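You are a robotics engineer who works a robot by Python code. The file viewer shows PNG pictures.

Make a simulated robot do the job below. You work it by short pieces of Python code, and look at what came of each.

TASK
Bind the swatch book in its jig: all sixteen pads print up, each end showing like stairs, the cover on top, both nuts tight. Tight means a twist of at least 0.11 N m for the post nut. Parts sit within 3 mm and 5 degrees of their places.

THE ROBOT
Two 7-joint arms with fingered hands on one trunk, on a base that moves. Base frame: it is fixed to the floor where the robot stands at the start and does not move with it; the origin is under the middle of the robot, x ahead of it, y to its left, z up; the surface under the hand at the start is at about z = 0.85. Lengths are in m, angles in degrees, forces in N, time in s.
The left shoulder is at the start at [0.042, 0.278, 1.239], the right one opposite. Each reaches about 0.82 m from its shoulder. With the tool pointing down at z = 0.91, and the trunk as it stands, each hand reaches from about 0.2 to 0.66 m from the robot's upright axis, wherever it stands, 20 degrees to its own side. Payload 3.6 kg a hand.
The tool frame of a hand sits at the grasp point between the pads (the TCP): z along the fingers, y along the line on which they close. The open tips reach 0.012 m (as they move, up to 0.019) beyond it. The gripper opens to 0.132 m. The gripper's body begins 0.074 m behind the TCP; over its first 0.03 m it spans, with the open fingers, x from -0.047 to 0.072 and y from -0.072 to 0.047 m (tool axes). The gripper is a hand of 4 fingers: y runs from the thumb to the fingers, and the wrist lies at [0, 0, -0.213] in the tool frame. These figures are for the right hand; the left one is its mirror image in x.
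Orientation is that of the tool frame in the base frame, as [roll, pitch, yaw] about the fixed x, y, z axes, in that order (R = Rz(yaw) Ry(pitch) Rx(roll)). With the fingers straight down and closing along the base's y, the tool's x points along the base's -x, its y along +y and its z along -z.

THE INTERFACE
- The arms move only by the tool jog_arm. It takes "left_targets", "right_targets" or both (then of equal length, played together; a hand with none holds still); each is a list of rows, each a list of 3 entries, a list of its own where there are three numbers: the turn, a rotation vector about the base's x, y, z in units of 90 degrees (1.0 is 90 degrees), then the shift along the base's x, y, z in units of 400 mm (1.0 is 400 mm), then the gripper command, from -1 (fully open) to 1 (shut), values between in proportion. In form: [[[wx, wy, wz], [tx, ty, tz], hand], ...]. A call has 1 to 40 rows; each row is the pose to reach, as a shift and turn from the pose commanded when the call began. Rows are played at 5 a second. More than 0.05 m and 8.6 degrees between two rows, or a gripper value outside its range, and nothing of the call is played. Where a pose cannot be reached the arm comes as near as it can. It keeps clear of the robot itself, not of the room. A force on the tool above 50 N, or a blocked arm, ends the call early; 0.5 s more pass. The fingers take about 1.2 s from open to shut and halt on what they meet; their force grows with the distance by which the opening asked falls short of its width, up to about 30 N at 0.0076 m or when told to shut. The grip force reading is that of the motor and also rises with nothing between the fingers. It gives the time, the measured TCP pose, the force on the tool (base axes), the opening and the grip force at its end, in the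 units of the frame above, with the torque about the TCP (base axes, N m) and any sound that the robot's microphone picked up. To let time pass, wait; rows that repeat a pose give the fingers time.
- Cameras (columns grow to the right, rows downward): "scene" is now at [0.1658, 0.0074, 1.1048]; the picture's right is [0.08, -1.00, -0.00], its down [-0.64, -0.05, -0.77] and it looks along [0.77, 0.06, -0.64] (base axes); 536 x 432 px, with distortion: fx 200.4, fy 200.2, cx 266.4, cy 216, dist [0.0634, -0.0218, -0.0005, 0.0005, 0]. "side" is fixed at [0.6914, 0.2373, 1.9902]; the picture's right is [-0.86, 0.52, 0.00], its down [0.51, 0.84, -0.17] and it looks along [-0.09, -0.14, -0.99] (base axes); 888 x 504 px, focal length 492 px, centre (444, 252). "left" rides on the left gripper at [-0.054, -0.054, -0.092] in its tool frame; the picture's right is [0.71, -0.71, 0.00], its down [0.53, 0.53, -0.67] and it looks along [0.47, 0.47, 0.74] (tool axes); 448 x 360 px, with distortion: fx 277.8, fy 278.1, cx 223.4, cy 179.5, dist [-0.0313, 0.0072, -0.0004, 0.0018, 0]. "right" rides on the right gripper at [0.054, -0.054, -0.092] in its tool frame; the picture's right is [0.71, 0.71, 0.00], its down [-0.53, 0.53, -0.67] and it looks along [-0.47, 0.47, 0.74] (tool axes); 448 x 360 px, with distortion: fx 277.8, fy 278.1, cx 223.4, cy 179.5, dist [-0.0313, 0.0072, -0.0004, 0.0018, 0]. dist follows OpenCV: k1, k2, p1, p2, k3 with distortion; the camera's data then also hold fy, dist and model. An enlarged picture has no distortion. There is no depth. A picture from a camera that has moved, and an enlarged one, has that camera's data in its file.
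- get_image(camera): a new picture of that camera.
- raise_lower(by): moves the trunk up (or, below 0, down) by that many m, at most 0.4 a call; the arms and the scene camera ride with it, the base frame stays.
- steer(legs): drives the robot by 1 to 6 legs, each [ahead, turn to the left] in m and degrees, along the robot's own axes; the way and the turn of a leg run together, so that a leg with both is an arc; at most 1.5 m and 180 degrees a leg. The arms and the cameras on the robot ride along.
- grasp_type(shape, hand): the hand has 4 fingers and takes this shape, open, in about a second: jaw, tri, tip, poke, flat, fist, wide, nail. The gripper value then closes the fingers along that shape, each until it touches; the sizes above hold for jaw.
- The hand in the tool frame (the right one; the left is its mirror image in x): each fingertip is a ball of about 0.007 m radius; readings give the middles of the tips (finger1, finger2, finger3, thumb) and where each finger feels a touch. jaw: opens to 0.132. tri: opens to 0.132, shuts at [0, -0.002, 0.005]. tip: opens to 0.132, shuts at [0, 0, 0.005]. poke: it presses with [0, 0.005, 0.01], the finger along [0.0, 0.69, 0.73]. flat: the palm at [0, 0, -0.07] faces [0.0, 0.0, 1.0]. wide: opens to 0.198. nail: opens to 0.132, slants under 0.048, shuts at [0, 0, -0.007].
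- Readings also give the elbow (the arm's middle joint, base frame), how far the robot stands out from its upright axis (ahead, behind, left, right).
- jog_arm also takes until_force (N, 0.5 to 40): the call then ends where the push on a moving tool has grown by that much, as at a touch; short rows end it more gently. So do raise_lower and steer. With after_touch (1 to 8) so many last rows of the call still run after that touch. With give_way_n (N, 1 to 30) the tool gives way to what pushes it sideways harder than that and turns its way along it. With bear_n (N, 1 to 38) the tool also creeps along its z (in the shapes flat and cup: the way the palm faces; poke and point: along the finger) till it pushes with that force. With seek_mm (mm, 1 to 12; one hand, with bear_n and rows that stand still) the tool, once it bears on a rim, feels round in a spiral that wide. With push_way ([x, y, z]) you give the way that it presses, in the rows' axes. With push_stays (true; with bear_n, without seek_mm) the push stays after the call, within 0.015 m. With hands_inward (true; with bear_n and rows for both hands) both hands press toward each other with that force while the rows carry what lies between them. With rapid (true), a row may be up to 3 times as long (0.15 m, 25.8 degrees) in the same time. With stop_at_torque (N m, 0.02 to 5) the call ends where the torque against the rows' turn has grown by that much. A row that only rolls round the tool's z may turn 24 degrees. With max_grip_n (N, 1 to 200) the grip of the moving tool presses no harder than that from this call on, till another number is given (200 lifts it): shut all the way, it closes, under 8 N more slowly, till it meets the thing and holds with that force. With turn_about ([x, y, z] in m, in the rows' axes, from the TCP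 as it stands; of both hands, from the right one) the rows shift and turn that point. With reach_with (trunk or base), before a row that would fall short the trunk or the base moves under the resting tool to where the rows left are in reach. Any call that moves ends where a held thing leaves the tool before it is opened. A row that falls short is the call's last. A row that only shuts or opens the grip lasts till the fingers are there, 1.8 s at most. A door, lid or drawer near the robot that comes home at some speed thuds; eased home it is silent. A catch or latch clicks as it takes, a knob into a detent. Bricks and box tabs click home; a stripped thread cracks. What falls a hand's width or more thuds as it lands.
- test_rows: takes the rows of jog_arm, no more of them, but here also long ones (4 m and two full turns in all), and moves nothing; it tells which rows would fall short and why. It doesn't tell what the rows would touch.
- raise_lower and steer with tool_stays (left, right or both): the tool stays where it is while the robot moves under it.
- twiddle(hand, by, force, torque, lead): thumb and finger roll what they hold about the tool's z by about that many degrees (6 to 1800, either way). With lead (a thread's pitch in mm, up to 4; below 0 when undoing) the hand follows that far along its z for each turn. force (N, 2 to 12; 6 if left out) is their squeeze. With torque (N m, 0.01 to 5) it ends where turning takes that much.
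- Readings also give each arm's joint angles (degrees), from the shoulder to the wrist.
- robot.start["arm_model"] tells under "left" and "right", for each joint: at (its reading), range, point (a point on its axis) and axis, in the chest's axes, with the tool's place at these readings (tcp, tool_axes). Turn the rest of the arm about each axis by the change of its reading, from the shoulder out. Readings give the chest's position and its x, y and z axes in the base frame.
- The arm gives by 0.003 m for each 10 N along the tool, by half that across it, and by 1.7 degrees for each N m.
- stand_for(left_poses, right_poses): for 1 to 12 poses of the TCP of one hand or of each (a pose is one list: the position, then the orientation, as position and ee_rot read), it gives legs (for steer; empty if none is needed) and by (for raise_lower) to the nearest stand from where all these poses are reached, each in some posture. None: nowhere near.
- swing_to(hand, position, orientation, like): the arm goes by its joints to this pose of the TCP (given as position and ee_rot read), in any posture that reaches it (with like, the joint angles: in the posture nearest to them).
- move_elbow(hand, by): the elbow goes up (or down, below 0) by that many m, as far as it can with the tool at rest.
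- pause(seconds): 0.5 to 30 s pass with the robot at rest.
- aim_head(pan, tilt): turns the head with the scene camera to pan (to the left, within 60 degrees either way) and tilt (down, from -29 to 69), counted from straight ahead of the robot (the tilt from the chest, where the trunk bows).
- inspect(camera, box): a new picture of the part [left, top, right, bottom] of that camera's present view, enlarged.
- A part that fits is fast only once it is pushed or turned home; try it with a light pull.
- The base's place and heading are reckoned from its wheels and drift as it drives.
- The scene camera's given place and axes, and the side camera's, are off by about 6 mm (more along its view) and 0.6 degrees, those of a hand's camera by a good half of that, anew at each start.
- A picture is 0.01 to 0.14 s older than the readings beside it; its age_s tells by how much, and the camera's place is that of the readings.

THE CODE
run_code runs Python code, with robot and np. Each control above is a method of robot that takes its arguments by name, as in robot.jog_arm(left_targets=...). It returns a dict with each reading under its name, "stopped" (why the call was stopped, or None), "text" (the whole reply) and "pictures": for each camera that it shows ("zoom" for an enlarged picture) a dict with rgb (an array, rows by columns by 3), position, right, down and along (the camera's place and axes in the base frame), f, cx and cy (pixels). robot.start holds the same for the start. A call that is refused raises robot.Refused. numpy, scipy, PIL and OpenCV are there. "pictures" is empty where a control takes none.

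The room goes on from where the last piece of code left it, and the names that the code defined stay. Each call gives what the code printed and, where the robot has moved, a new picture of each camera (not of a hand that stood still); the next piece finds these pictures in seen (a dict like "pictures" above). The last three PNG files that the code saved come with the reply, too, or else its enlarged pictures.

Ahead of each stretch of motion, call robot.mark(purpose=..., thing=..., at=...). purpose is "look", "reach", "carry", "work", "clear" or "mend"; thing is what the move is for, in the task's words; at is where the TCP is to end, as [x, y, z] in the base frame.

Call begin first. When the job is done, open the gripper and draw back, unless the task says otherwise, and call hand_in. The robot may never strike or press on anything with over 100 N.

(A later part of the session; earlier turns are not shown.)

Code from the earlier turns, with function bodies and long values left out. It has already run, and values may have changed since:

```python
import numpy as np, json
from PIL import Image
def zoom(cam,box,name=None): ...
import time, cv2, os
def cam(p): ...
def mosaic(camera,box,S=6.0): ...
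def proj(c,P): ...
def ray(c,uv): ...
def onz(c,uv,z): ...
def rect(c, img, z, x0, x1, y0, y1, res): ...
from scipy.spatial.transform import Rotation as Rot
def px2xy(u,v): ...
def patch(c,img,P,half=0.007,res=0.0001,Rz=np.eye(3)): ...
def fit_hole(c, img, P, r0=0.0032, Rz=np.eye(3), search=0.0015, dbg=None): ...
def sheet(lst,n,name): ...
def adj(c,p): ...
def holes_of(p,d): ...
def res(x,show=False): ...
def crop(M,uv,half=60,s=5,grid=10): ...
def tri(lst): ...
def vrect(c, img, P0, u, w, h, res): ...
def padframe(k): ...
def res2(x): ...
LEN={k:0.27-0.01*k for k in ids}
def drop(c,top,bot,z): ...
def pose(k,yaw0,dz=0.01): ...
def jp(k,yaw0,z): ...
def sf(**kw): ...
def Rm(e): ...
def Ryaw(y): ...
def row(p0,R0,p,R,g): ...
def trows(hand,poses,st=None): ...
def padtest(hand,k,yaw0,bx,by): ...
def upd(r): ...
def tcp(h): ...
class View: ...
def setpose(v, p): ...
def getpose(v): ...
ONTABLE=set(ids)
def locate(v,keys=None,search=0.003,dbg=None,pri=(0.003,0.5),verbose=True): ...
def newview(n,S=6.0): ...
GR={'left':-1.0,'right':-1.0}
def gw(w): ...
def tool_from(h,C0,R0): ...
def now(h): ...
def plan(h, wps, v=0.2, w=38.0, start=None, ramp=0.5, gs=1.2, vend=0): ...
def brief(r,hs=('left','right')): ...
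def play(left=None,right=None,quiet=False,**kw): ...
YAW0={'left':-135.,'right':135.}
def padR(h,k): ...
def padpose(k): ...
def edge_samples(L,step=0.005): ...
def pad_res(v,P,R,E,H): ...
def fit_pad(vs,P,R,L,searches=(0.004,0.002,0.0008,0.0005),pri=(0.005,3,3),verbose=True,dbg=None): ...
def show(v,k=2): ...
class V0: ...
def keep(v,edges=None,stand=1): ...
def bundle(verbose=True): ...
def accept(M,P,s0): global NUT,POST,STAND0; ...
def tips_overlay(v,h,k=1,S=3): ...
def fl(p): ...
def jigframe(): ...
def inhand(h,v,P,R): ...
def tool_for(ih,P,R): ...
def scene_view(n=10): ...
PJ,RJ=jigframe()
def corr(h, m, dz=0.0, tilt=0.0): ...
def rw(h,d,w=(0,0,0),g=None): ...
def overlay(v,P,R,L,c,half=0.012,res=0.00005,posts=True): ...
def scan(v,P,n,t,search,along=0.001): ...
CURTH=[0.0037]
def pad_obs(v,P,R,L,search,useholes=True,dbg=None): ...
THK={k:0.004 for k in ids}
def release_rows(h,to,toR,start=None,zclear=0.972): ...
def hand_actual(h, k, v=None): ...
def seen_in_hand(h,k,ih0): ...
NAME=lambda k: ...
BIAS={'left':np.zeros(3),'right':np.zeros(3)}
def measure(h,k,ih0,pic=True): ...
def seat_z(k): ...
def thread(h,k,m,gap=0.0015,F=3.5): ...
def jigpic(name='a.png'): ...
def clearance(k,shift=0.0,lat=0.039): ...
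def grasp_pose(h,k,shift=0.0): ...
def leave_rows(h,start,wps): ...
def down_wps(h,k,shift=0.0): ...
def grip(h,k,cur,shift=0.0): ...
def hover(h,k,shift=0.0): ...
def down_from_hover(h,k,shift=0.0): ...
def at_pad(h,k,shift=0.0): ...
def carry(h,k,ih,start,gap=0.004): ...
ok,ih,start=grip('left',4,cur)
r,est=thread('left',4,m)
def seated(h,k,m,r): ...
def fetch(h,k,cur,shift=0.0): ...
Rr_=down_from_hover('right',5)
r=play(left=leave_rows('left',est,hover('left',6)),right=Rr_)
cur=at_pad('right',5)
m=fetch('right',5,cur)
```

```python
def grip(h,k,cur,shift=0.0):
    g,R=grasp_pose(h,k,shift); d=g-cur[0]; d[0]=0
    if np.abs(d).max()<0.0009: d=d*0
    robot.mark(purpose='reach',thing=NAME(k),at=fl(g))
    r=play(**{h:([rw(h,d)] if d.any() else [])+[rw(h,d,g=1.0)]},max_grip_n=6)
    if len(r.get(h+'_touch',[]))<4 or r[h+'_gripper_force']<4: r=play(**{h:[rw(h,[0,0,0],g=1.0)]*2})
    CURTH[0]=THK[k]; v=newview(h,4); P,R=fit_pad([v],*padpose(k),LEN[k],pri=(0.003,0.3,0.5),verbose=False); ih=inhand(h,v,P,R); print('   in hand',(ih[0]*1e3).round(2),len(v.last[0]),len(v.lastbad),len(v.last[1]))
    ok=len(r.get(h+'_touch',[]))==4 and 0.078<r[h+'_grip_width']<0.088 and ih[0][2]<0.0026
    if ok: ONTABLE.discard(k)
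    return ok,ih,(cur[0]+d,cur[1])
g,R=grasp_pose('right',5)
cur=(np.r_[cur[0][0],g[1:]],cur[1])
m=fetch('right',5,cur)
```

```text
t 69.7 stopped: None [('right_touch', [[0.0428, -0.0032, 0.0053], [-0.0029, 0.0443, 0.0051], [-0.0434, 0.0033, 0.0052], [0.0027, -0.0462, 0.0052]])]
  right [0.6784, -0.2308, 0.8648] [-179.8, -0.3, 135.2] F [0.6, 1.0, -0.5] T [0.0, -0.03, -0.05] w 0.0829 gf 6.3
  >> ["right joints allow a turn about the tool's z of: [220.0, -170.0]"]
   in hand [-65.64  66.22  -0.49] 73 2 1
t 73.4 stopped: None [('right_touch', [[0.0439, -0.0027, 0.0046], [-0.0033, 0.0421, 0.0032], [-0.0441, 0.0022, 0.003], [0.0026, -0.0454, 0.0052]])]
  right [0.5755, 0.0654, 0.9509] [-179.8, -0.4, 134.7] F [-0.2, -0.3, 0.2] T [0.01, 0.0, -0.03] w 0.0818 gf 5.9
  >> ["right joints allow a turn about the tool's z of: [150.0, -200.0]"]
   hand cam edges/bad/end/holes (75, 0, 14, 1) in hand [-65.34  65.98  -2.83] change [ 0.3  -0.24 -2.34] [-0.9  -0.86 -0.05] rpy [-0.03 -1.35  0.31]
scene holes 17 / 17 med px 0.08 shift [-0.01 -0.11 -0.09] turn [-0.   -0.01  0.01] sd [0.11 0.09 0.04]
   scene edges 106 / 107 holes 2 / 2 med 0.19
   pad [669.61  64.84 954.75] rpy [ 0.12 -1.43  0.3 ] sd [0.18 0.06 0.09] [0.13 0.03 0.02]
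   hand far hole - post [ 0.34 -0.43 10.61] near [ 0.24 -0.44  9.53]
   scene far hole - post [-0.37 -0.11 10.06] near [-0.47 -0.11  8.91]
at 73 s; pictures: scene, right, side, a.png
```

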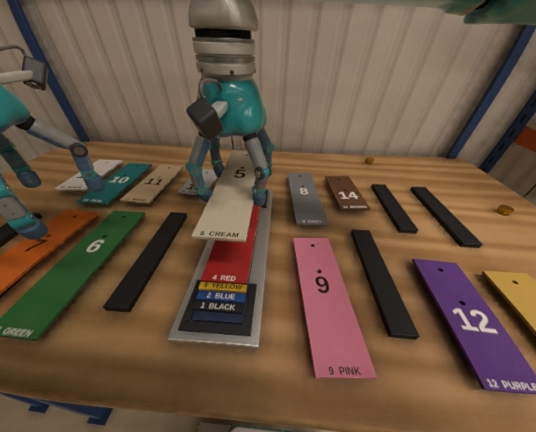

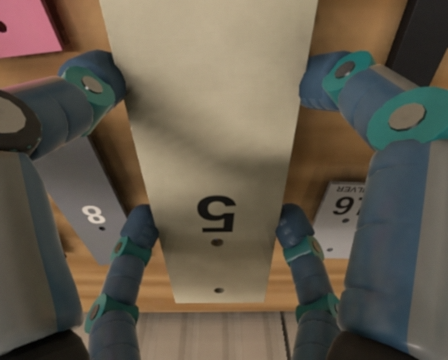

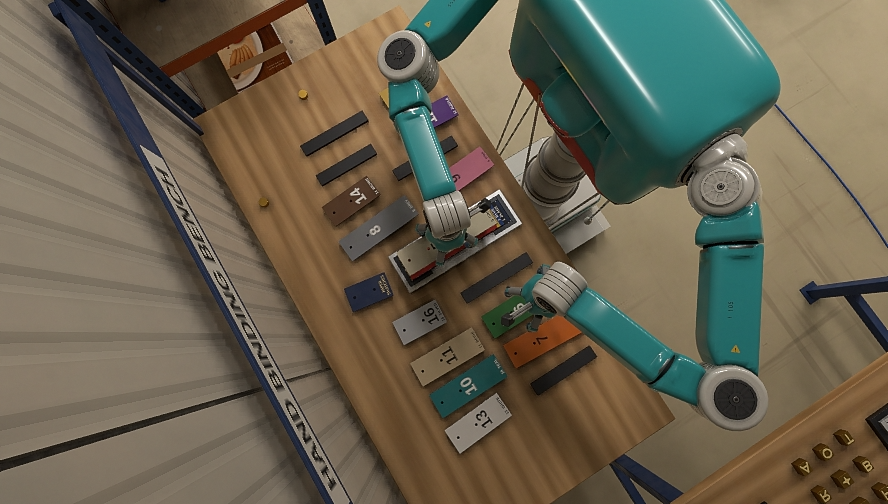

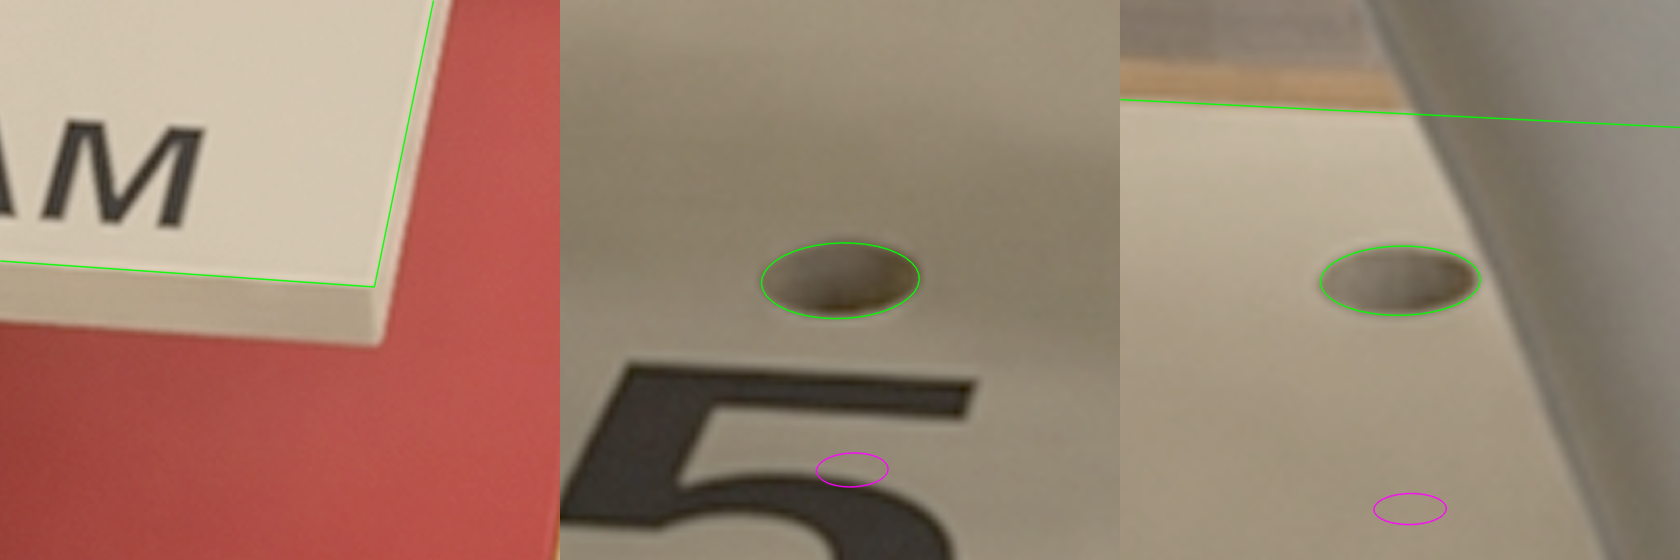

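```python
DEPTH=0.0014
def wait_wps(h,k,y): 
    g,R=grasp_pose(h,k); return [(np.r_[g[0],y,g[2]+0.10],R,None,0)]
r,est=thread('right',5,m,gap=0.002); m=None if not seated('right',5,m,r) else m
if m:
    L=down_from_hover('left',6)
    robot.mark(purpose='reach',thing='pad 6',at=fl(grasp_pose('left',6)[0]))
    r=play(right=leave_rows('right',est,wait_wps('right',8,-0.14)),left=L)
    cur=at_pad('left',6); jigpic('b.png')
    m=fetch('left',6,cur)
```

```text
step [0.42 0.1  0.  ] [0. 0. 0.] down 63.6 rows 19
t 76.5 stopped: stopped in row 13 (right hand): the force on the tool changed by as much as was asked; the commanded pose now lies on the row's line, as far along as the tool got [('right_touch', [[0.0433, -0.0029, 0.005], None, [-0.0458, 0.0047, -0.0177], [0.0035, -0.0454, 0.0053]])]
  right [0.5784, 0.0653, 0.9166] [-179.8, -0.3, 134.7] F [3.0, 0.8, 1.4] T [-0.01, 0.03, 0.01] w 0.0758 gf 6.1
  >> ["right joints allow a turn about the tool's z of: [150.0, -200.0]", "stopped in row 13 (right hand): the force on the tool changed by as much as was asked; the commanded pose now lies on the row's line, as far along as the tool got"]
   hand cam edges/bad/end/holes (33, 7, 7, 0) in hand [-36.38  40.44 -16.26] change [ 28.96 -25.55 -13.43] [-6.32 -7.48 -1.58] rpy [ -0.9  -11.04   2.07]
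   hole-post [-37.5   3.6] gap mm 26.9
at 77 s; pictures: scene, right, side, 1025_zoom.png, 1026_zoom.png, 1027_zoom.png
```

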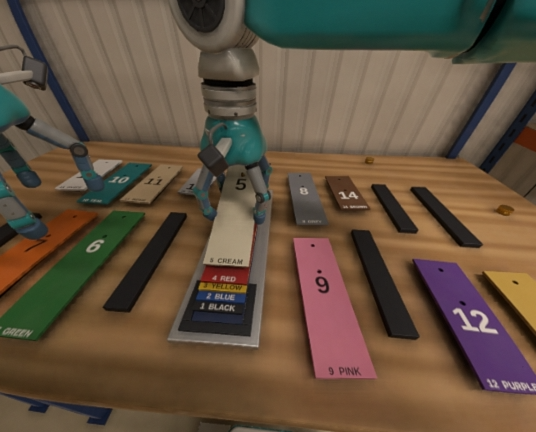

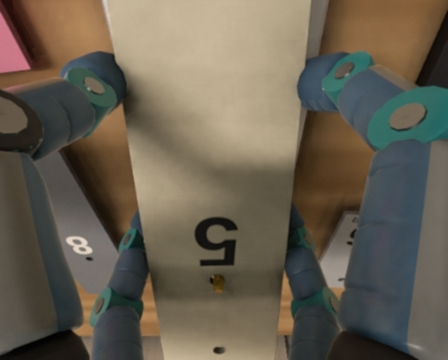

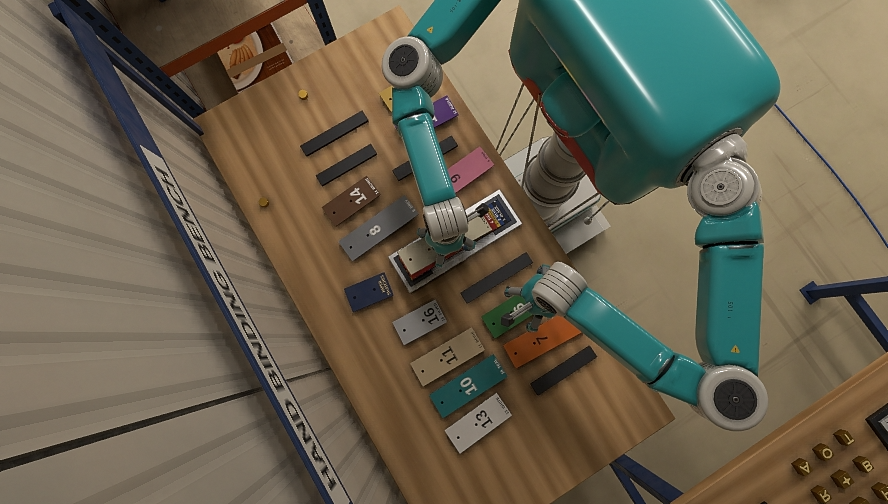

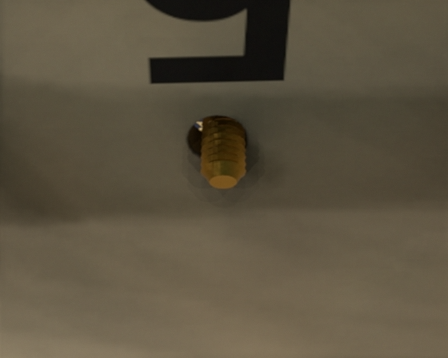

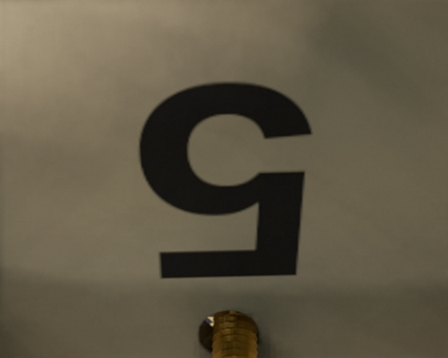

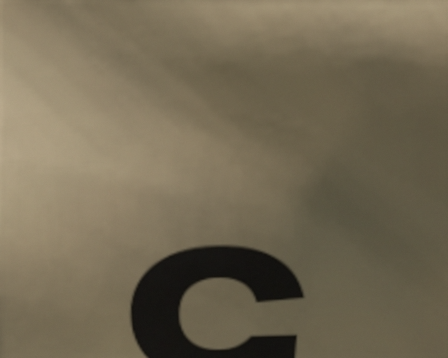

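```python
print(r['text'])
vh=newview('right',4); p,Rt=tool_from('right',vh.C0,vh.R0); CURTH[0]=0.004
best=None
for pitch in(-12,-15,-18,-21):
    R_=Rot.from_euler('xyz',[0,pitch,0.3],degrees=True).as_matrix()
    Pg=np.r_[POST['near'][:2],POST['near'][2]-0.006]+0.048*R_[:,0]
    Ph,Rh=fit_pad([vh],Pg,R_,LEN[5],searches=(0.005,0.003,0.002,0.0008,0.0005),pri=(0.004,2,2))
    if best is None or len(vh.last[0])+10*len(vh.last[1])>best[0]: best=(len(vh.last[0])+10*len(vh.last[1]),Ph,Rh)
vs=scene_view(); Ps,Rs=fit_pad([vs],best[1],best[2],LEN[5],searches=(0.004,0.002,0.0008,0.0005),pri=(0.004,1,1))
print('far',(Ps-POST['far'])*1e3,'near',(Ps-0.048*Rs[:,0]-POST['near'])*1e3,'tail',Ps+(0.016-LEN[5])*Rs[:,0],seat_z(5))
z=zoom('scene',[180,140,300,290]); z2=zoom('right',[120,200,320,360]); z3=zoom('side',[380,215,490,295])
sheet([cv2.resize(z['rgb'],(896,720)),cv2.resize(z2['rgb'],(896,720))],2,'a.png'); Image.fromarray(z3['rgb']).save('b.png')
```

```text
clock: 76.5
left_position: [0.488, 0.2737, 0.9677]
left_ee_rot: [179.7, 0.3, -134.1]
left_force: [0.6, -0.3, 0.1]
left_wrist_torque: [0.01, -0.01, 0.02]
left_grip_width: 0.0982
left_gripper_force: 0.0
left_shape: jaw
left_fingertips: [[-0.0551, 0.0001, 0.0059], [-0.0001, 0.0559, 0.0063], [0.0561, 0.0004, 0.0049], [-0.0001, -0.0554, 0.0052]]
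left_joint angles: [59.1, 71.6, -64.4, 131.3, -98.8, 85.0, 27.7]
left_elbow: [0.3709, 0.536, 1.211]
right_position: [0.5784, 0.0653, 0.9166]
right_ee_rot: [-179.8, -0.3, 134.7]
right_force: [3.0, 0.8, 1.4]
right_wrist_torque: [-0.01, 0.03, 0.01]
right_grip_width: 0.0758
right_gripper_force: 6.1
right_shape: jaw
right_fingertips: [[0.0462, 0.0, 0.0052], [-0.0007, 0.038, 0.0045], [-0.0386, 0.0002, 0.0047], [-0.0006, -0.0488, 0.0048]]
right_touch: [[0.0433, -0.0029, 0.005], -, [-0.0458, 0.0047, -0.0177], [0.0035, -0.0454, 0.0053]]
right_joint angles: [74.7, 4.8, -68.7, 69.3, 70.4, -89.8, 31.4]
right_elbow: [0.4823, -0.2077, 1.141]
right joints allow a turn about the tool's z of: [150.0, -200.0]
trunk travel left (down, up): [-0.501, 0.175]
robot x, y, heading: [0.1522, 0.0016, -0.1]
stands out: [0.482, 0.26, 0.598, 0.351]
chest position: [0.1546, 0.0008, 1.2231]
chest axes: [[0.9999, 0.0017, -0.0113], [-0.0017, 1.0, -0.0001], [0.0113, 0.0001, 0.9999]]
head pan, tilt: [4.7, 39.8]
stopped in row 13 (right hand): the force on the tool changed by as much as was asked; the commanded pose now lies on the row's line, as far along as the tool got
   right edges 55 / 59 holes 1 / 1 med 0.19
   pad [666.6   66.06 952.39] rpy [ -0.87 -16.75   0.46] sd [0.05 0.02 0.04] [0.13 0.03 0.04]
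   right edges 55 / 59 holes 1 / 1 med 0.19
   pad [666.6   66.06 952.39] rpy [ -0.87 -16.75   0.46] sd [0.05 0.02 0.04] [0.13 0.03 0.04]
   right edges 55 / 59 holes 1 / 1 med 0.18
   pad [666.6   66.06 952.39] rpy [ -0.89 -16.75   0.46] sd [0.05 0.02 0.04] [0.13 0.03 0.04]
   right edges 55 / 59 holes 1 / 1 med 0.19
   pad [666.6   66.06 952.39] rpy [ -0.88 -16.75   0.46] sd [0.05 0.02 0.04] [0.13 0.03 0.05]
scene holes 16 / 16 med px 0.1 shift [-0.09 -0.04 -0.02] turn [-0.01 -0.    0.01] sd [0.11 0.1  0.04]
   scene edges 91 / 91 holes 1 / 1 med 0.11
   pad [666.6   64.48 954.  ] rpy [ -1.12 -16.94   0.34] sd [0.15 0.06 0.08] [0.19 0.1  0.08]
far [-3.37207522 -0.46389108  9.31053316] near [-1.40121596 -0.48249083 -4.62214041] tail [0.47145993 0.0633104  0.89456059] 0.8867611687947404
at 77 s; pictures: a.png, b.png
```

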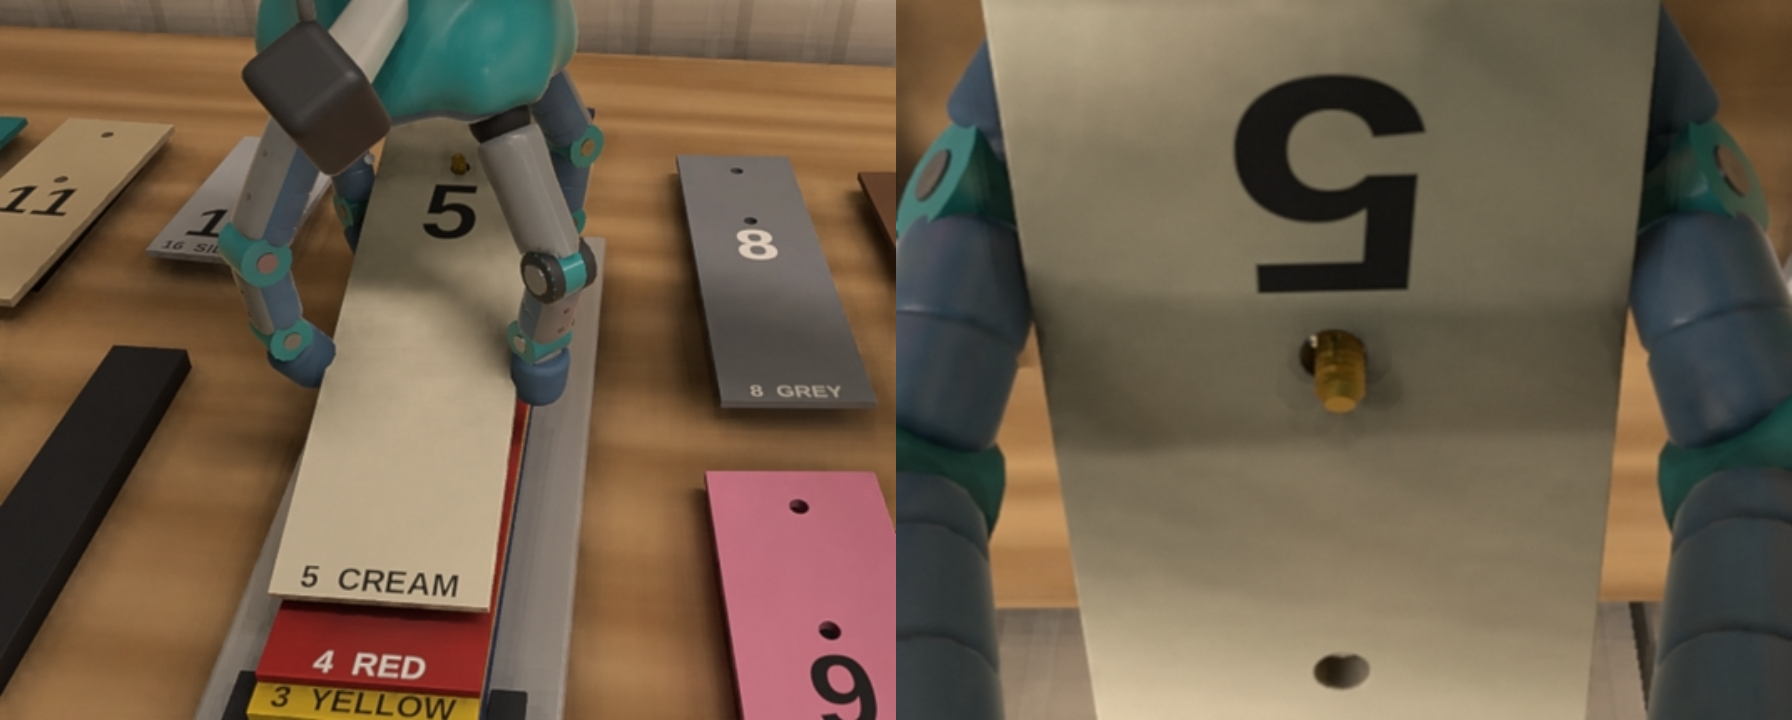

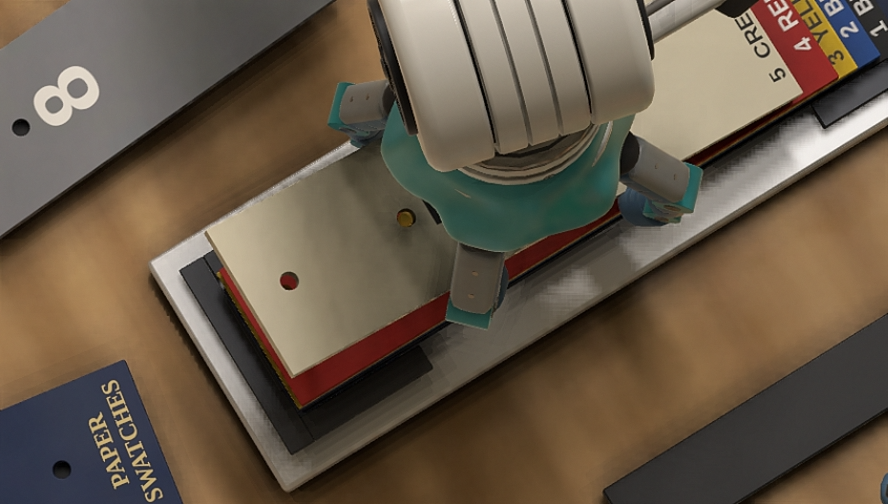

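```python
DEPTH=0.0019
ihn=inhand('right',vh,best[1],best[2]); curT=tool_for(ihn,Ps,Rs); print(curT[0],curT[1].as_euler('xyz',degrees=True))
def aligned(h,k,P,R,shift=0.0):
    R=Rot.from_matrix(R); return P+R.apply([0.016-LEN[k]/2+shift,0,DEPTH]),R*Ryaw(YAW0[h])
Rs2=Rot.from_euler('xyz',[0,-17.2,0.3],degrees=True).as_matrix()
tp,tR=aligned('right',5,Ps,Rs2); print(tp,tR.as_euler('xyz',degrees=True))
g0=GR['right']; GR['right']=gw(0.1)
rows=plan('right',[(tp,tR,None,0)],start=curT,w=18); GR['right']=g0
rows=[rw('right',[0,0,0],g=gw(0.088)),rw('right',[0,0,0],g=gw(0.1))]+rows
print(robot.test_rows(right_targets=rows)['text'])
robot.mark(purpose='mend',thing='pad 5',at=fl(tp))
r=play(right=rows)
vh=newview('right',4); Ph,Rh=fit_pad([vh],Ps,Rs,LEN[5],searches=(0.005,0.003,0.002,0.0008,0.0005),pri=(0.004,2,2))
vs=scene_view(); Ps,Rs=fit_pad([vs],Ph,Rh,LEN[5],searches=(0.004,0.002,0.0008,0.0005),pri=(0.004,1,1))
print('far',(Ps-POST['far'])*1e3,'near',(Ps-0.048*Rs[:,0]-POST['near'])*1e3,'tail',Ps+(0.016-LEN[5])*Rs[:,0],seat_z(5))
z=zoom('scene',[170,130,310,290]); Image.fromarray(z['rgb']).resize((1072,864)).save('a.png')
```

```text
[0.57820194 0.06453896 0.91697473] [-1.79826208e+02 -1.03685865e-02  1.34506771e+02]
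[0.576248   0.06400788 0.92801911] [167.65347038  12.06944921 133.9897444 ]
every row is in reach
right fingertips at the last pose, as now bent (base frame): [[0.544, 0.096, 0.912], [0.601, 0.091, 0.93], [0.602, 0.038, 0.93], [0.544, 0.03, 0.912]]
t 80.2 stopped: None []
  right [0.5752, 0.0648, 0.9267] [168.0, 11.7, 134.3] F [-1.3, 0.1, -0.3] T [-0.01, 0.02, 0.0] w 0.097 gf 0.1
  >> ["right joints allow a turn about the tool's z of: [150.0, -220.0]"]
   right edges 80 / 81 holes 2 / 2 med 0.23
   pad [668.82  64.43 945.83] rpy [ -0.25 -13.17   0.51] sd [0.08 0.02 0.02] [0.08 0.02 0.03]
scene holes 15 / 15 med px 0.08 shift [-0.05 -0.04 -0.1 ] turn [-0.01 -0.01  0.01] sd [0.11 0.1  0.04]
   scene edges 79 / 88 holes 0 / 0 med 0.47
   pad [662.11  62.67 950.65] rpy [  1.68 -11.8    1.31] sd [0.29 0.12 0.17] [0.36 0.11 0.09]
far [-7.8678676  -2.27717587  5.96062427] near [-6.95333524 -3.09158171 -3.80512542] tail [0.46247474 0.05811494 0.90892011] 0.8867611687947404
at 80 s; pictures: scene, right, side, a.png
```

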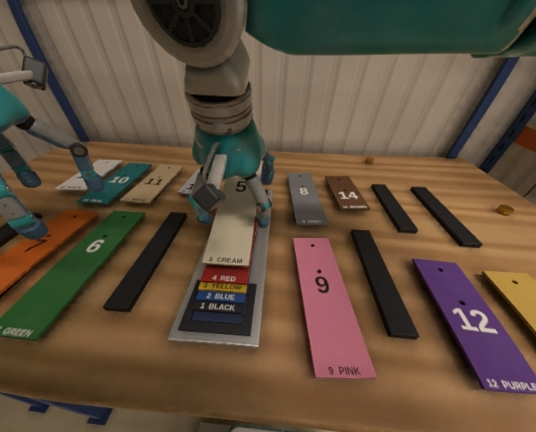

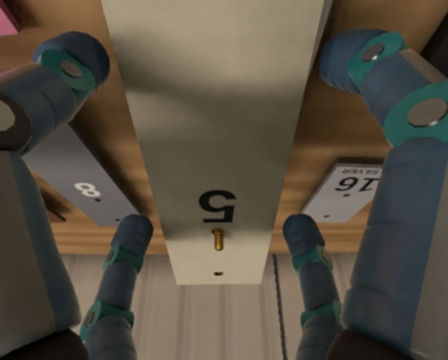

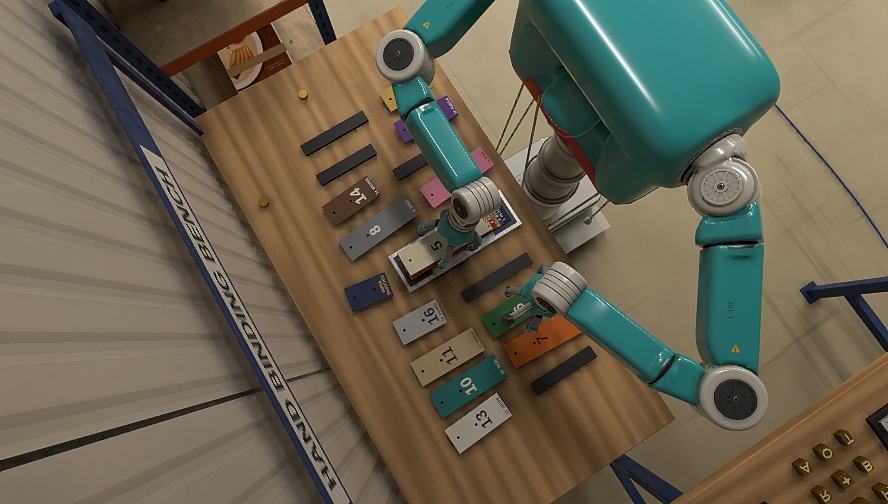

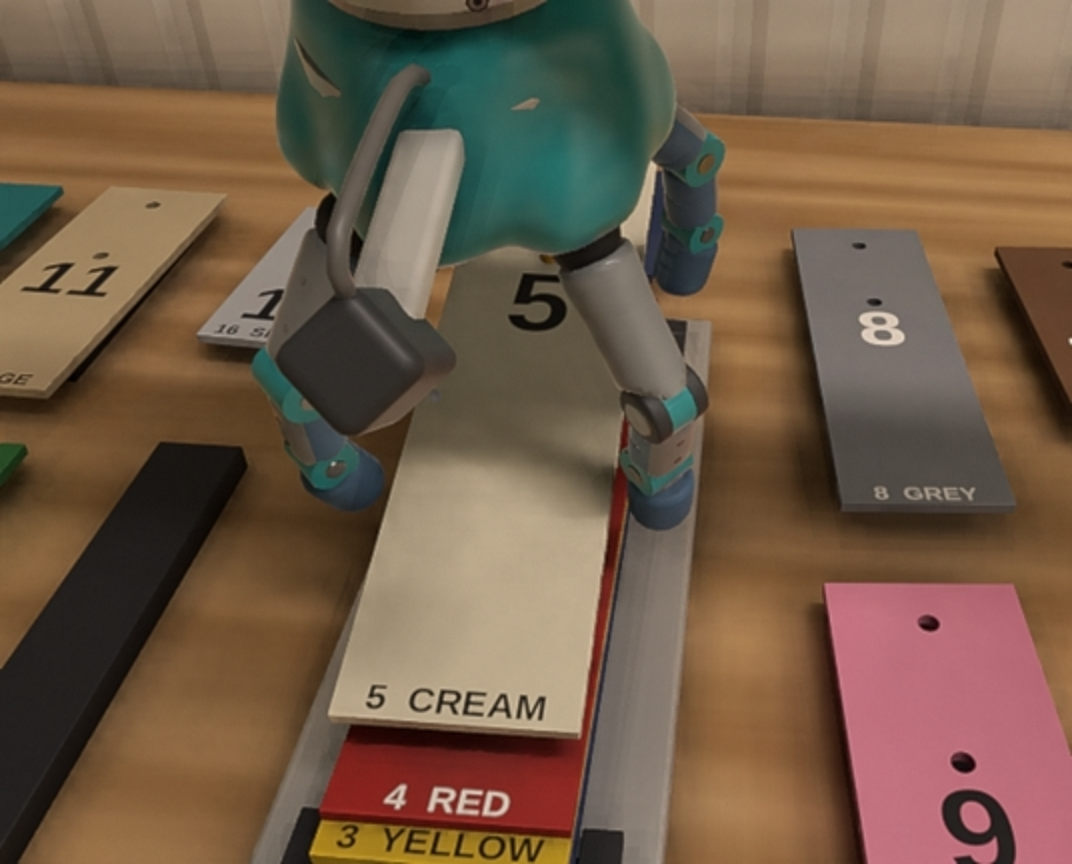

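```python
Ps,Rs=fit_pad([vs],Ph,Rh,LEN[5],searches=(0.0012,0.0008,0.0005),pri=(0.001,0.3,0.3))
print('far',(Ps-POST['far'])*1e3,'near',(Ps-0.048*Rs[:,0]-POST['near'])*1e3)
ihn=inhand('right',vh,Ph,Rh); curT=tool_for(ihn,Ph,Rh)
tp,tR=aligned('right',5,Ph,Rh); d=tp-curT[0]; w=(tR*curT[1].inv()).as_rotvec(degrees=True); print(d*1e3,w)
robot.mark(purpose='mend',thing='pad 5',at=fl(tp))
r=play(right=[rw('right',d*0.5,w*0.5),rw('right',d,w),rw('right',d,w)])
vh=newview('right',4); Ph,Rh=fit_pad([vh],Ph,Rh,LEN[5],searches=(0.003,0.002,0.0008,0.0005),pri=(0.003,1,1))
ihn=inhand('right',vh,Ph,Rh); curT=tool_for(ihn,Ph,Rh); tp,tR=aligned('right',5,Ph,Rh); d=tp-curT[0]; w=(tR*curT[1].inv()).as_rotvec(degrees=True); print('left to go',d*1e3,w)
z=zoom('right',[160,200,290,304]); Image.fromarray(z['rgb']).resize((896,720)).save('a.png')
```

```text
scene edges 99 / 104 holes 0 / 0 med 0.18
   pad [668.04  64.87 946.57] rpy [  0.08 -13.6    0.57] sd [0.21 0.15 0.15] [0.2  0.09 0.1 ]
far [-1.93760747 -0.0711496   1.88221195] near [-0.70134721 -0.28179013 -9.35450061]
[ 1.08880237 -0.08788868 -1.32049721] [-0.37923681  3.61375839 -0.05722881]
t 80.8 stopped: None []
  right [0.5753, 0.065, 0.9254] [170.5, 9.7, 134.8] F [-0.5, 0.3, 0.3] T [-0.03, 0.0, 0.01] w 0.097 gf 0.0
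  >> ["right joints allow a turn about the tool's z of: [150.0, -220.0]"]
   right edges 80 / 80 holes 2 / 2 med 0.24
   pad [668.27  64.6  946.21] rpy [ -0.27 -13.18   0.59] sd [0.07 0.02 0.02] [0.07 0.02 0.02]
left to go [ 0.6847095  -0.2122285   0.05537039] [ 0.01899972  0.39009926 -0.0861728 ]
at 81 s; pictures: scene, side, a.png
```

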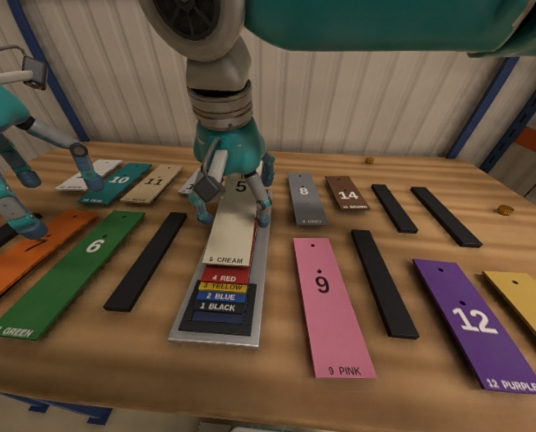

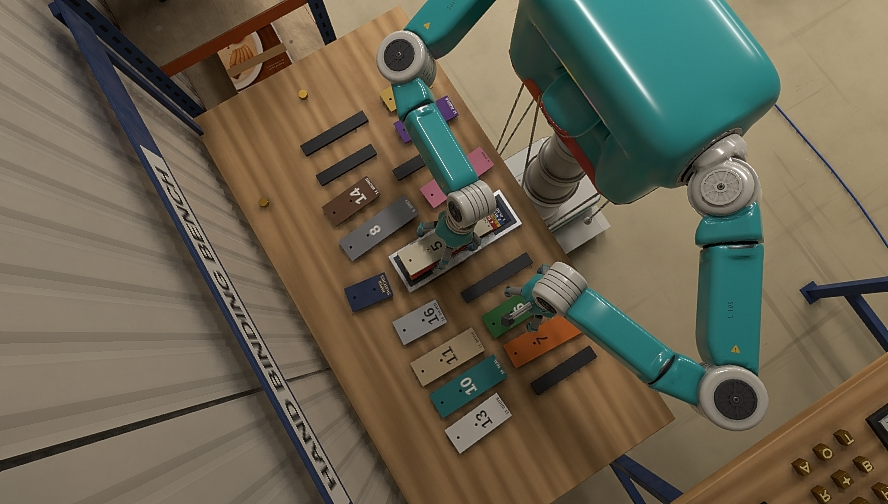

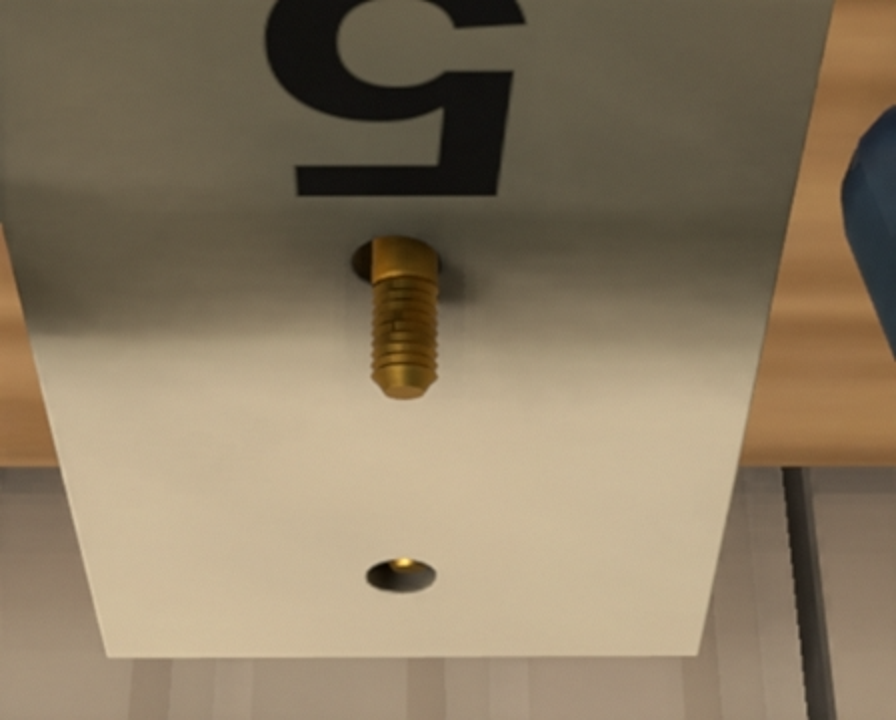

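```python
r=play(right=[rw('right',[0,0,0],g=1.0)],max_grip_n=6)
ih5,Ph,Rh,vh=seen_in_hand('right',5,ihn)
vs=scene_view(); Ps,Rs=fit_pad([vs],Ps,Rs,LEN[5],searches=(0.0015,0.0008,0.0005),pri=(0.001,0.3,0.3))
print('far',(Ps-POST['far'])*1e3,'near',(Ps-0.048*Rs[:,0]-POST['near'])*1e3)
if len(r['right_touch'])==4 and all(t is not None for t in r['right_touch']):
    a=tool_for(ih5,Ps,Rs); piv=Ps+Rs@np.array([-0.048,0,-0.002]); rows=[]
    wv=(Rot.from_matrix(RJ)*Rot.from_matrix(Rs).inv()).as_rotvec()
    for s in (0.06,0.16,0.3,0.45,0.6,0.75,0.88,0.96,1.0,1.0):
        Rn=(Rot.from_rotvec(wv*s)*Rot.from_matrix(Rs)).as_matrix(); pv=piv+s*np.r_[(POST['near']-piv)[:2],0]
        b=tool_for(ih5,pv-Rn@np.array([-0.048,0,-0.002]),Rn); rows.append(rw('right',b[0]-a[0],(b[1]*a[1].inv()).as_rotvec(degrees=True)))
    robot.mark(purpose='mend',thing='pad 5',at=fl(b[0]))
    r=play(right=rows,until_force=4)
    m=measure('right',5,ih5)
```

```text
t 81.9 stopped: None [('right_touch', [[0.0445, -0.0039, 0.0054], None, [-0.0456, 0.0035, 0.0051], [0.0036, -0.0449, 0.0052]])]
  right [0.5751, 0.0644, 0.9254] [170.5, 9.6, 134.8] F [-0.3, -0.1, 0.1] T [-0.03, -0.02, -0.03] w 0.0865 gf 5.6
  >> ["right joints allow a turn about the tool's z of: [150.0, -220.0]"]
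   hand cam edges/bad/end/holes (77, 4, 14, 2) in hand [-67.65  66.93   3.04] change [-0.46  0.25  0.39] [-0.17  0.31  0.01] rpy [  0.22 -13.     0.52]
scene holes 15 / 15 med px 0.1 shift [-0.02 -0.05 -0.05] turn [-0.   -0.01  0.01] sd [0.11 0.1  0.04]
   scene edges 88 / 89 holes 0 / 0 med 0.14
   pad [668.14  64.49 945.95] rpy [  0.12 -13.32   0.37] sd [0.22 0.12 0.23] [0.16 0.1  0.07]
far [-1.8367605  -0.45178685  1.25792101] near [-0.65675423 -0.49770652 -9.74949509]
at 82 s; pictures: scene, right, side, 1145_zoom.png, 1146_zoom.png, 1147_zoom.png
```

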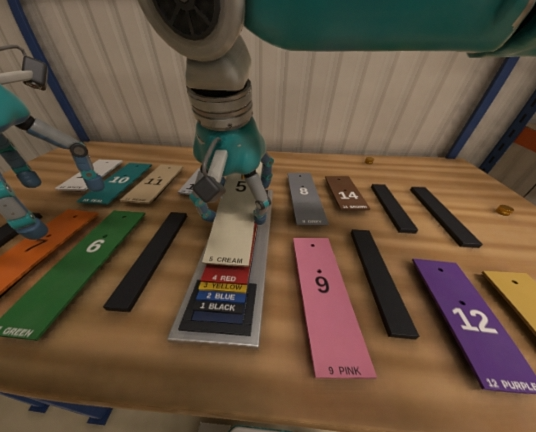

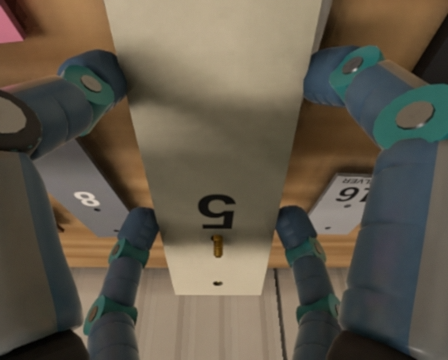

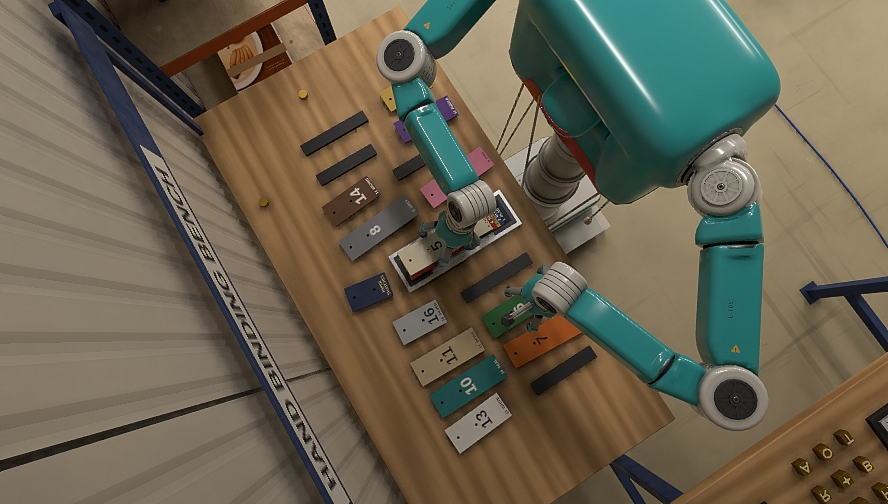

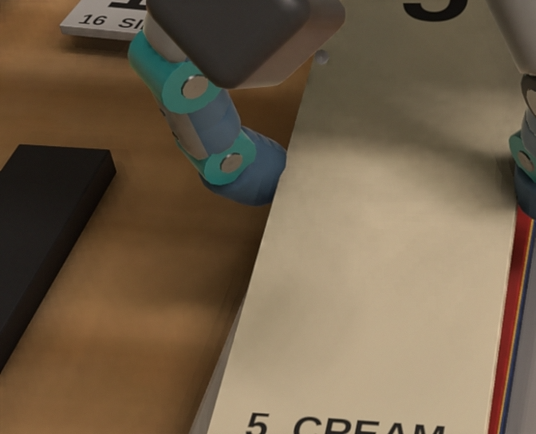

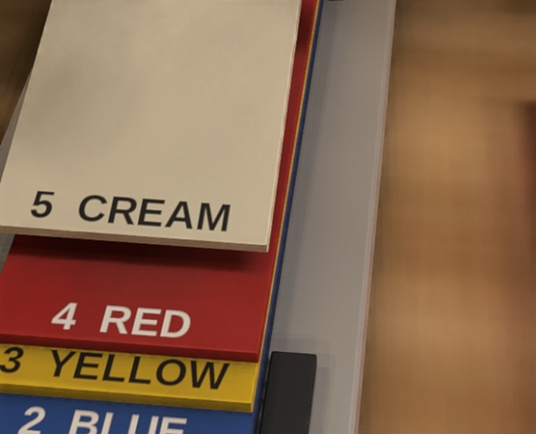

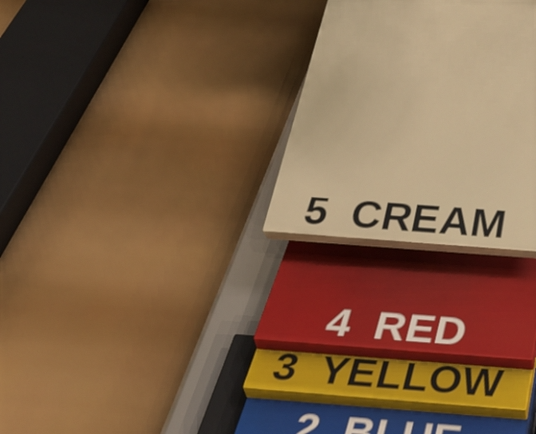

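```python
rows=[rw('right',[0,0,0])]*2
a=tool_for(ih5,Ps,Rs); piv=Ps+Rs@np.array([-0.048,0,-0.002])
wv=(Rot.from_matrix(RJ)*Rot.from_matrix(Rs).inv()).as_rotvec()
for s in (0.04,0.14,0.28,0.43,0.58,0.73,0.86,0.95,1.0,1.0):
    Rn=(Rot.from_rotvec(wv*s)*Rot.from_matrix(Rs)).as_matrix(); pv=piv+s*np.r_[(POST['near']-piv)[:2],0]
    b=tool_for(ih5,pv-Rn@np.array([-0.048,0,-0.002]),Rn); rows.append(rw('right',b[0]-a[0],(b[1]*a[1].inv()).as_rotvec(degrees=True)))
robot.mark(purpose='mend',thing='pad 5',at=fl(b[0]))
r=play(right=rows,until_force=4)
m=measure('right',5,ih5)
```

```text
t 84.8 stopped: None [('right_touch', [[0.0427, -0.0029, 0.0053], [-0.0033, 0.0435, 0.0048], [-0.0449, 0.0037, 0.0045], [0.0031, -0.0453, 0.0051]])]
  right [0.5758, 0.0642, 0.9364] [-179.7, 0.5, 135.6] F [0.0, 0.4, -0.4] T [0.01, -0.03, 0.0] w 0.0813 gf 5.7
  >> ["right joints allow a turn about the tool's z of: [150.0, -200.0]"]
   hand cam edges/bad/end/holes (70, 3, 14, 2) in hand [-67.29  66.94   2.11] change [ 0.36  0.01 -0.93] [ 0.08 -0.4  -0.27] rpy [-0.66  0.15  0.74]
scene holes 16 / 16 med px 0.08 shift [-0.07 -0.11 -0.06] turn [-0.   -0.    0.01] sd [0.11 0.09 0.04]
   scene edges 103 / 103 holes 1 / 1 med 0.19
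   pad [670.1   64.85 935.45] rpy [-0.74  0.03  0.71] sd [0.27 0.09 0.16] [0.12 0.05 0.03]
   hand far hole - post [ 0.12  0.24 -9.94] near [ 0.02 -0.12 -9.76]
   scene far hole - post [ 0.13 -0.09 -9.24] near [ 0.02 -0.42 -9.16]
at 85 s; pictures: scene, right, side, a.png
```

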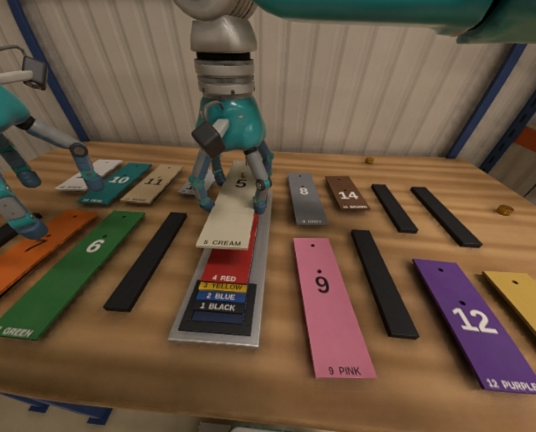

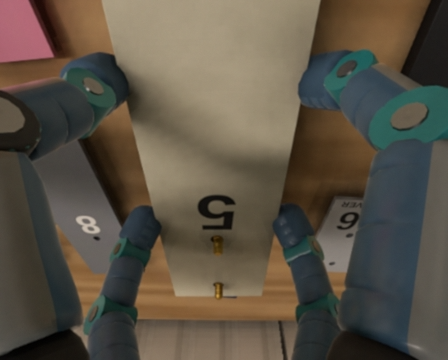

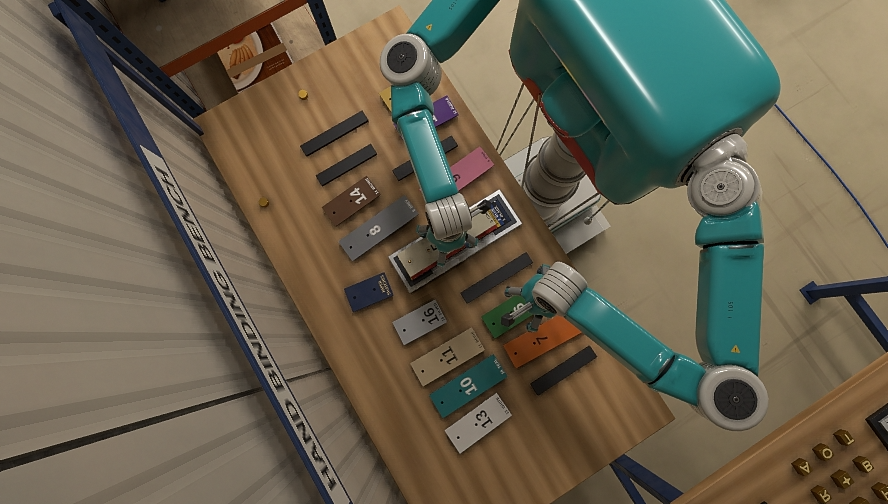

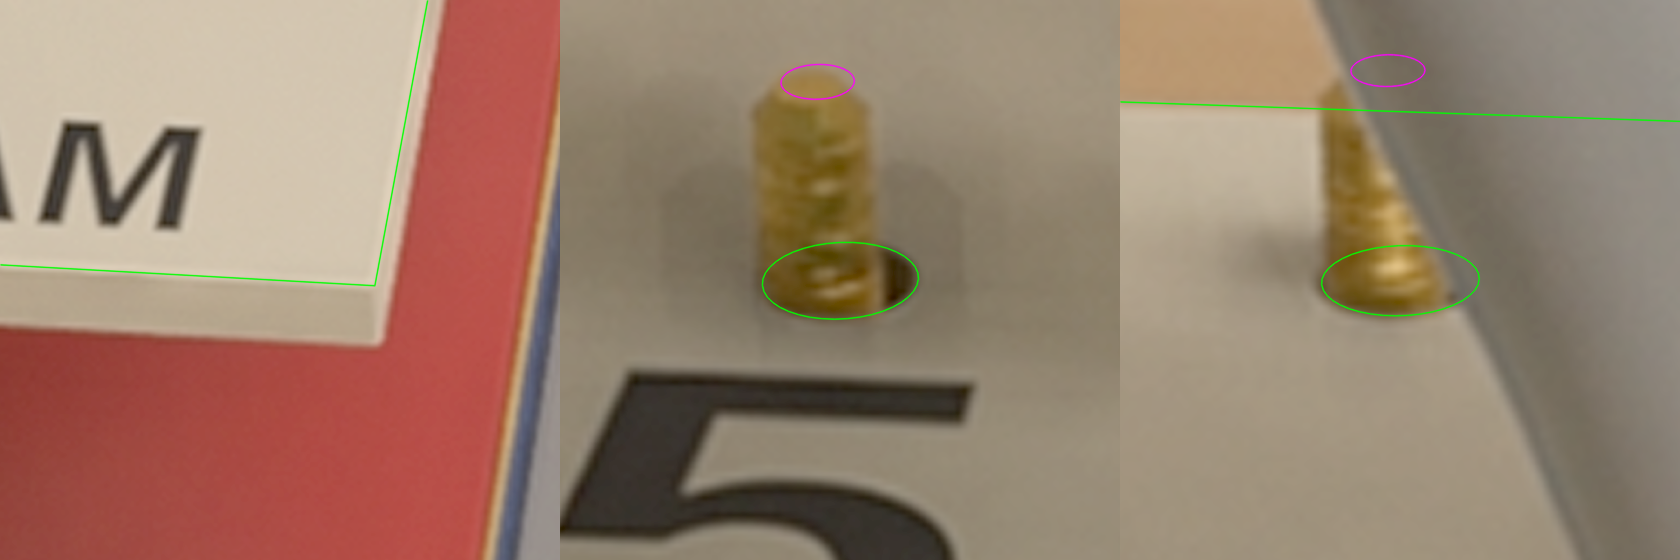

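```python
r,est=thread('right',5,m); m=None if not seated('right',5,m,r) else m
if m:
    L=down_from_hover('left',6)
    robot.mark(purpose='reach',thing='pad 6',at=fl(grasp_pose('left',6)[0]))
    r=play(right=leave_rows('right',est,wait_wps('right',8,-0.14)),left=L)
    cur=at_pad('left',6); jigpic('b.png')
    m=fetch('left',6,cur)
```

```text
step [-0.07  0.75  0.  ] [ 0.  -0.  -0.4] down 47.2 rows 12
t 87.7 stopped: None [('right_touch', [[0.0426, -0.0026, 0.0053], [-0.003, 0.0445, 0.0066], [-0.0444, 0.003, 0.0052], [0.0029, -0.045, 0.0053]])]
  right [0.5751, 0.0657, 0.8891] [-179.5, 0.5, 135.2] F [-0.2, 0.2, 0.2] T [-0.04, -0.01, -0.02] w 0.0813 gf 6.4
  >> ["right joints allow a turn about the tool's z of: [150.0, -200.0]"]
   hand cam edges/bad/end/holes (71, 1, 13, 1) in hand [-67.17  66.97   2.55] change [0.13 0.03 0.44] [ 0.13  0.1  -0.06] rpy [-0.69  0.39  0.25]
   hole-post [ 0.7 -0.4] gap mm 2.0
   left edges 65 bad 1 holes 0 tool by pad [486.9 274.4 967.2] minus reading [-0.84  0.22  0.11] [ 0.16  0.07 -0.11]
t 90.9 stopped: None []
  left [0.4913, 0.2734, 0.8671] [179.9, 0.0, -134.6] F [0.3, -0.3, 0.4] T [0.01, 0.02, 0.01] w 0.0982 gf 0.0
  right [0.6889, -0.1397, 0.9658] [-179.4, 0.3, 139.7] F [0.0, 0.4, -0.7] T [-0.04, -0.02, 0.02] w 0.0956 gf 0.0
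  >> ["left joints allow a turn about the tool's z of: [200.0, -170.0]", "right joints allow a turn about the tool's z of: [180.0, -170.0]"]
   left edges 67 bad 5 holes 1 tool by pad [490.8 273.3 866.7] minus reading [1.28 0.55 1.13] [-0.13  0.13 -0.13]
   off by [ 1.24 -0.56 -0.78] [-0.03  0.17 -0.03]
t 92.2 stopped: None [('left_touch', [[-0.0432, -0.003, 0.0058], [0.004, 0.0458, 0.0057], [0.0427, 0.003, 0.0051], [-0.0039, -0.0466, 0.0056]])]
  left [0.4914, 0.2735, 0.8672] [179.9, 0.0, -134.6] F [0.6, 0.1, 0.6] T [-0.01, 0.0, -0.02] w 0.0851 gf 5.8
  >> ["left joints allow a turn about the tool's z of: [200.0, -170.0]"]
   in hand [-59.77 -64.95   0.76] 62 5 1
t 95.5 stopped: None [('left_touch', [[-0.0418, -0.0032, 0.0046], [0.0031, 0.0445, 0.0048], [0.0423, 0.0027, 0.0052], [-0.0023, -0.0461, 0.0054]])]
  left [0.5816, 0.0663, 0.9557] [-179.8, -0.3, -132.9] F [-0.3, 0.8, -0.2] T [0.01, 0.01, 0.02] w 0.0825 gf 6.1
  >> ["left joints allow a turn about the tool's z of: [200.0, -150.0]"]
   hand cam edges/bad/end/holes (66, 3, 10, 1) in hand [-59.96 -64.85   1.51] change [-0.18  0.1   0.75] [-0.36  0.47 -0.05] rpy [-0.02  0.43  0.29]
scene holes 16 / 16 med px 0.06 shift [-0.09 -0.06 -0.1 ] turn [-0.01 -0.01  0.01] sd [0.1  0.1  0.03]
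   scene edges 100 / 100 holes 2 / 2 med 0.15
   pad [671.31  66.08 952.06] rpy [-0.09  0.27  0.29] sd [0.17 0.05 0.09] [0.09 0.03 0.02]
   hand far hole - post [-1.51  0.46  6.99] near [-1.62  0.47  7.4 ]
   scene far hole - post [1.34 1.14 7.37] near [1.23 1.15 7.64]
at 96 s; pictures: scene, right, left, side, b.png, a.png
```

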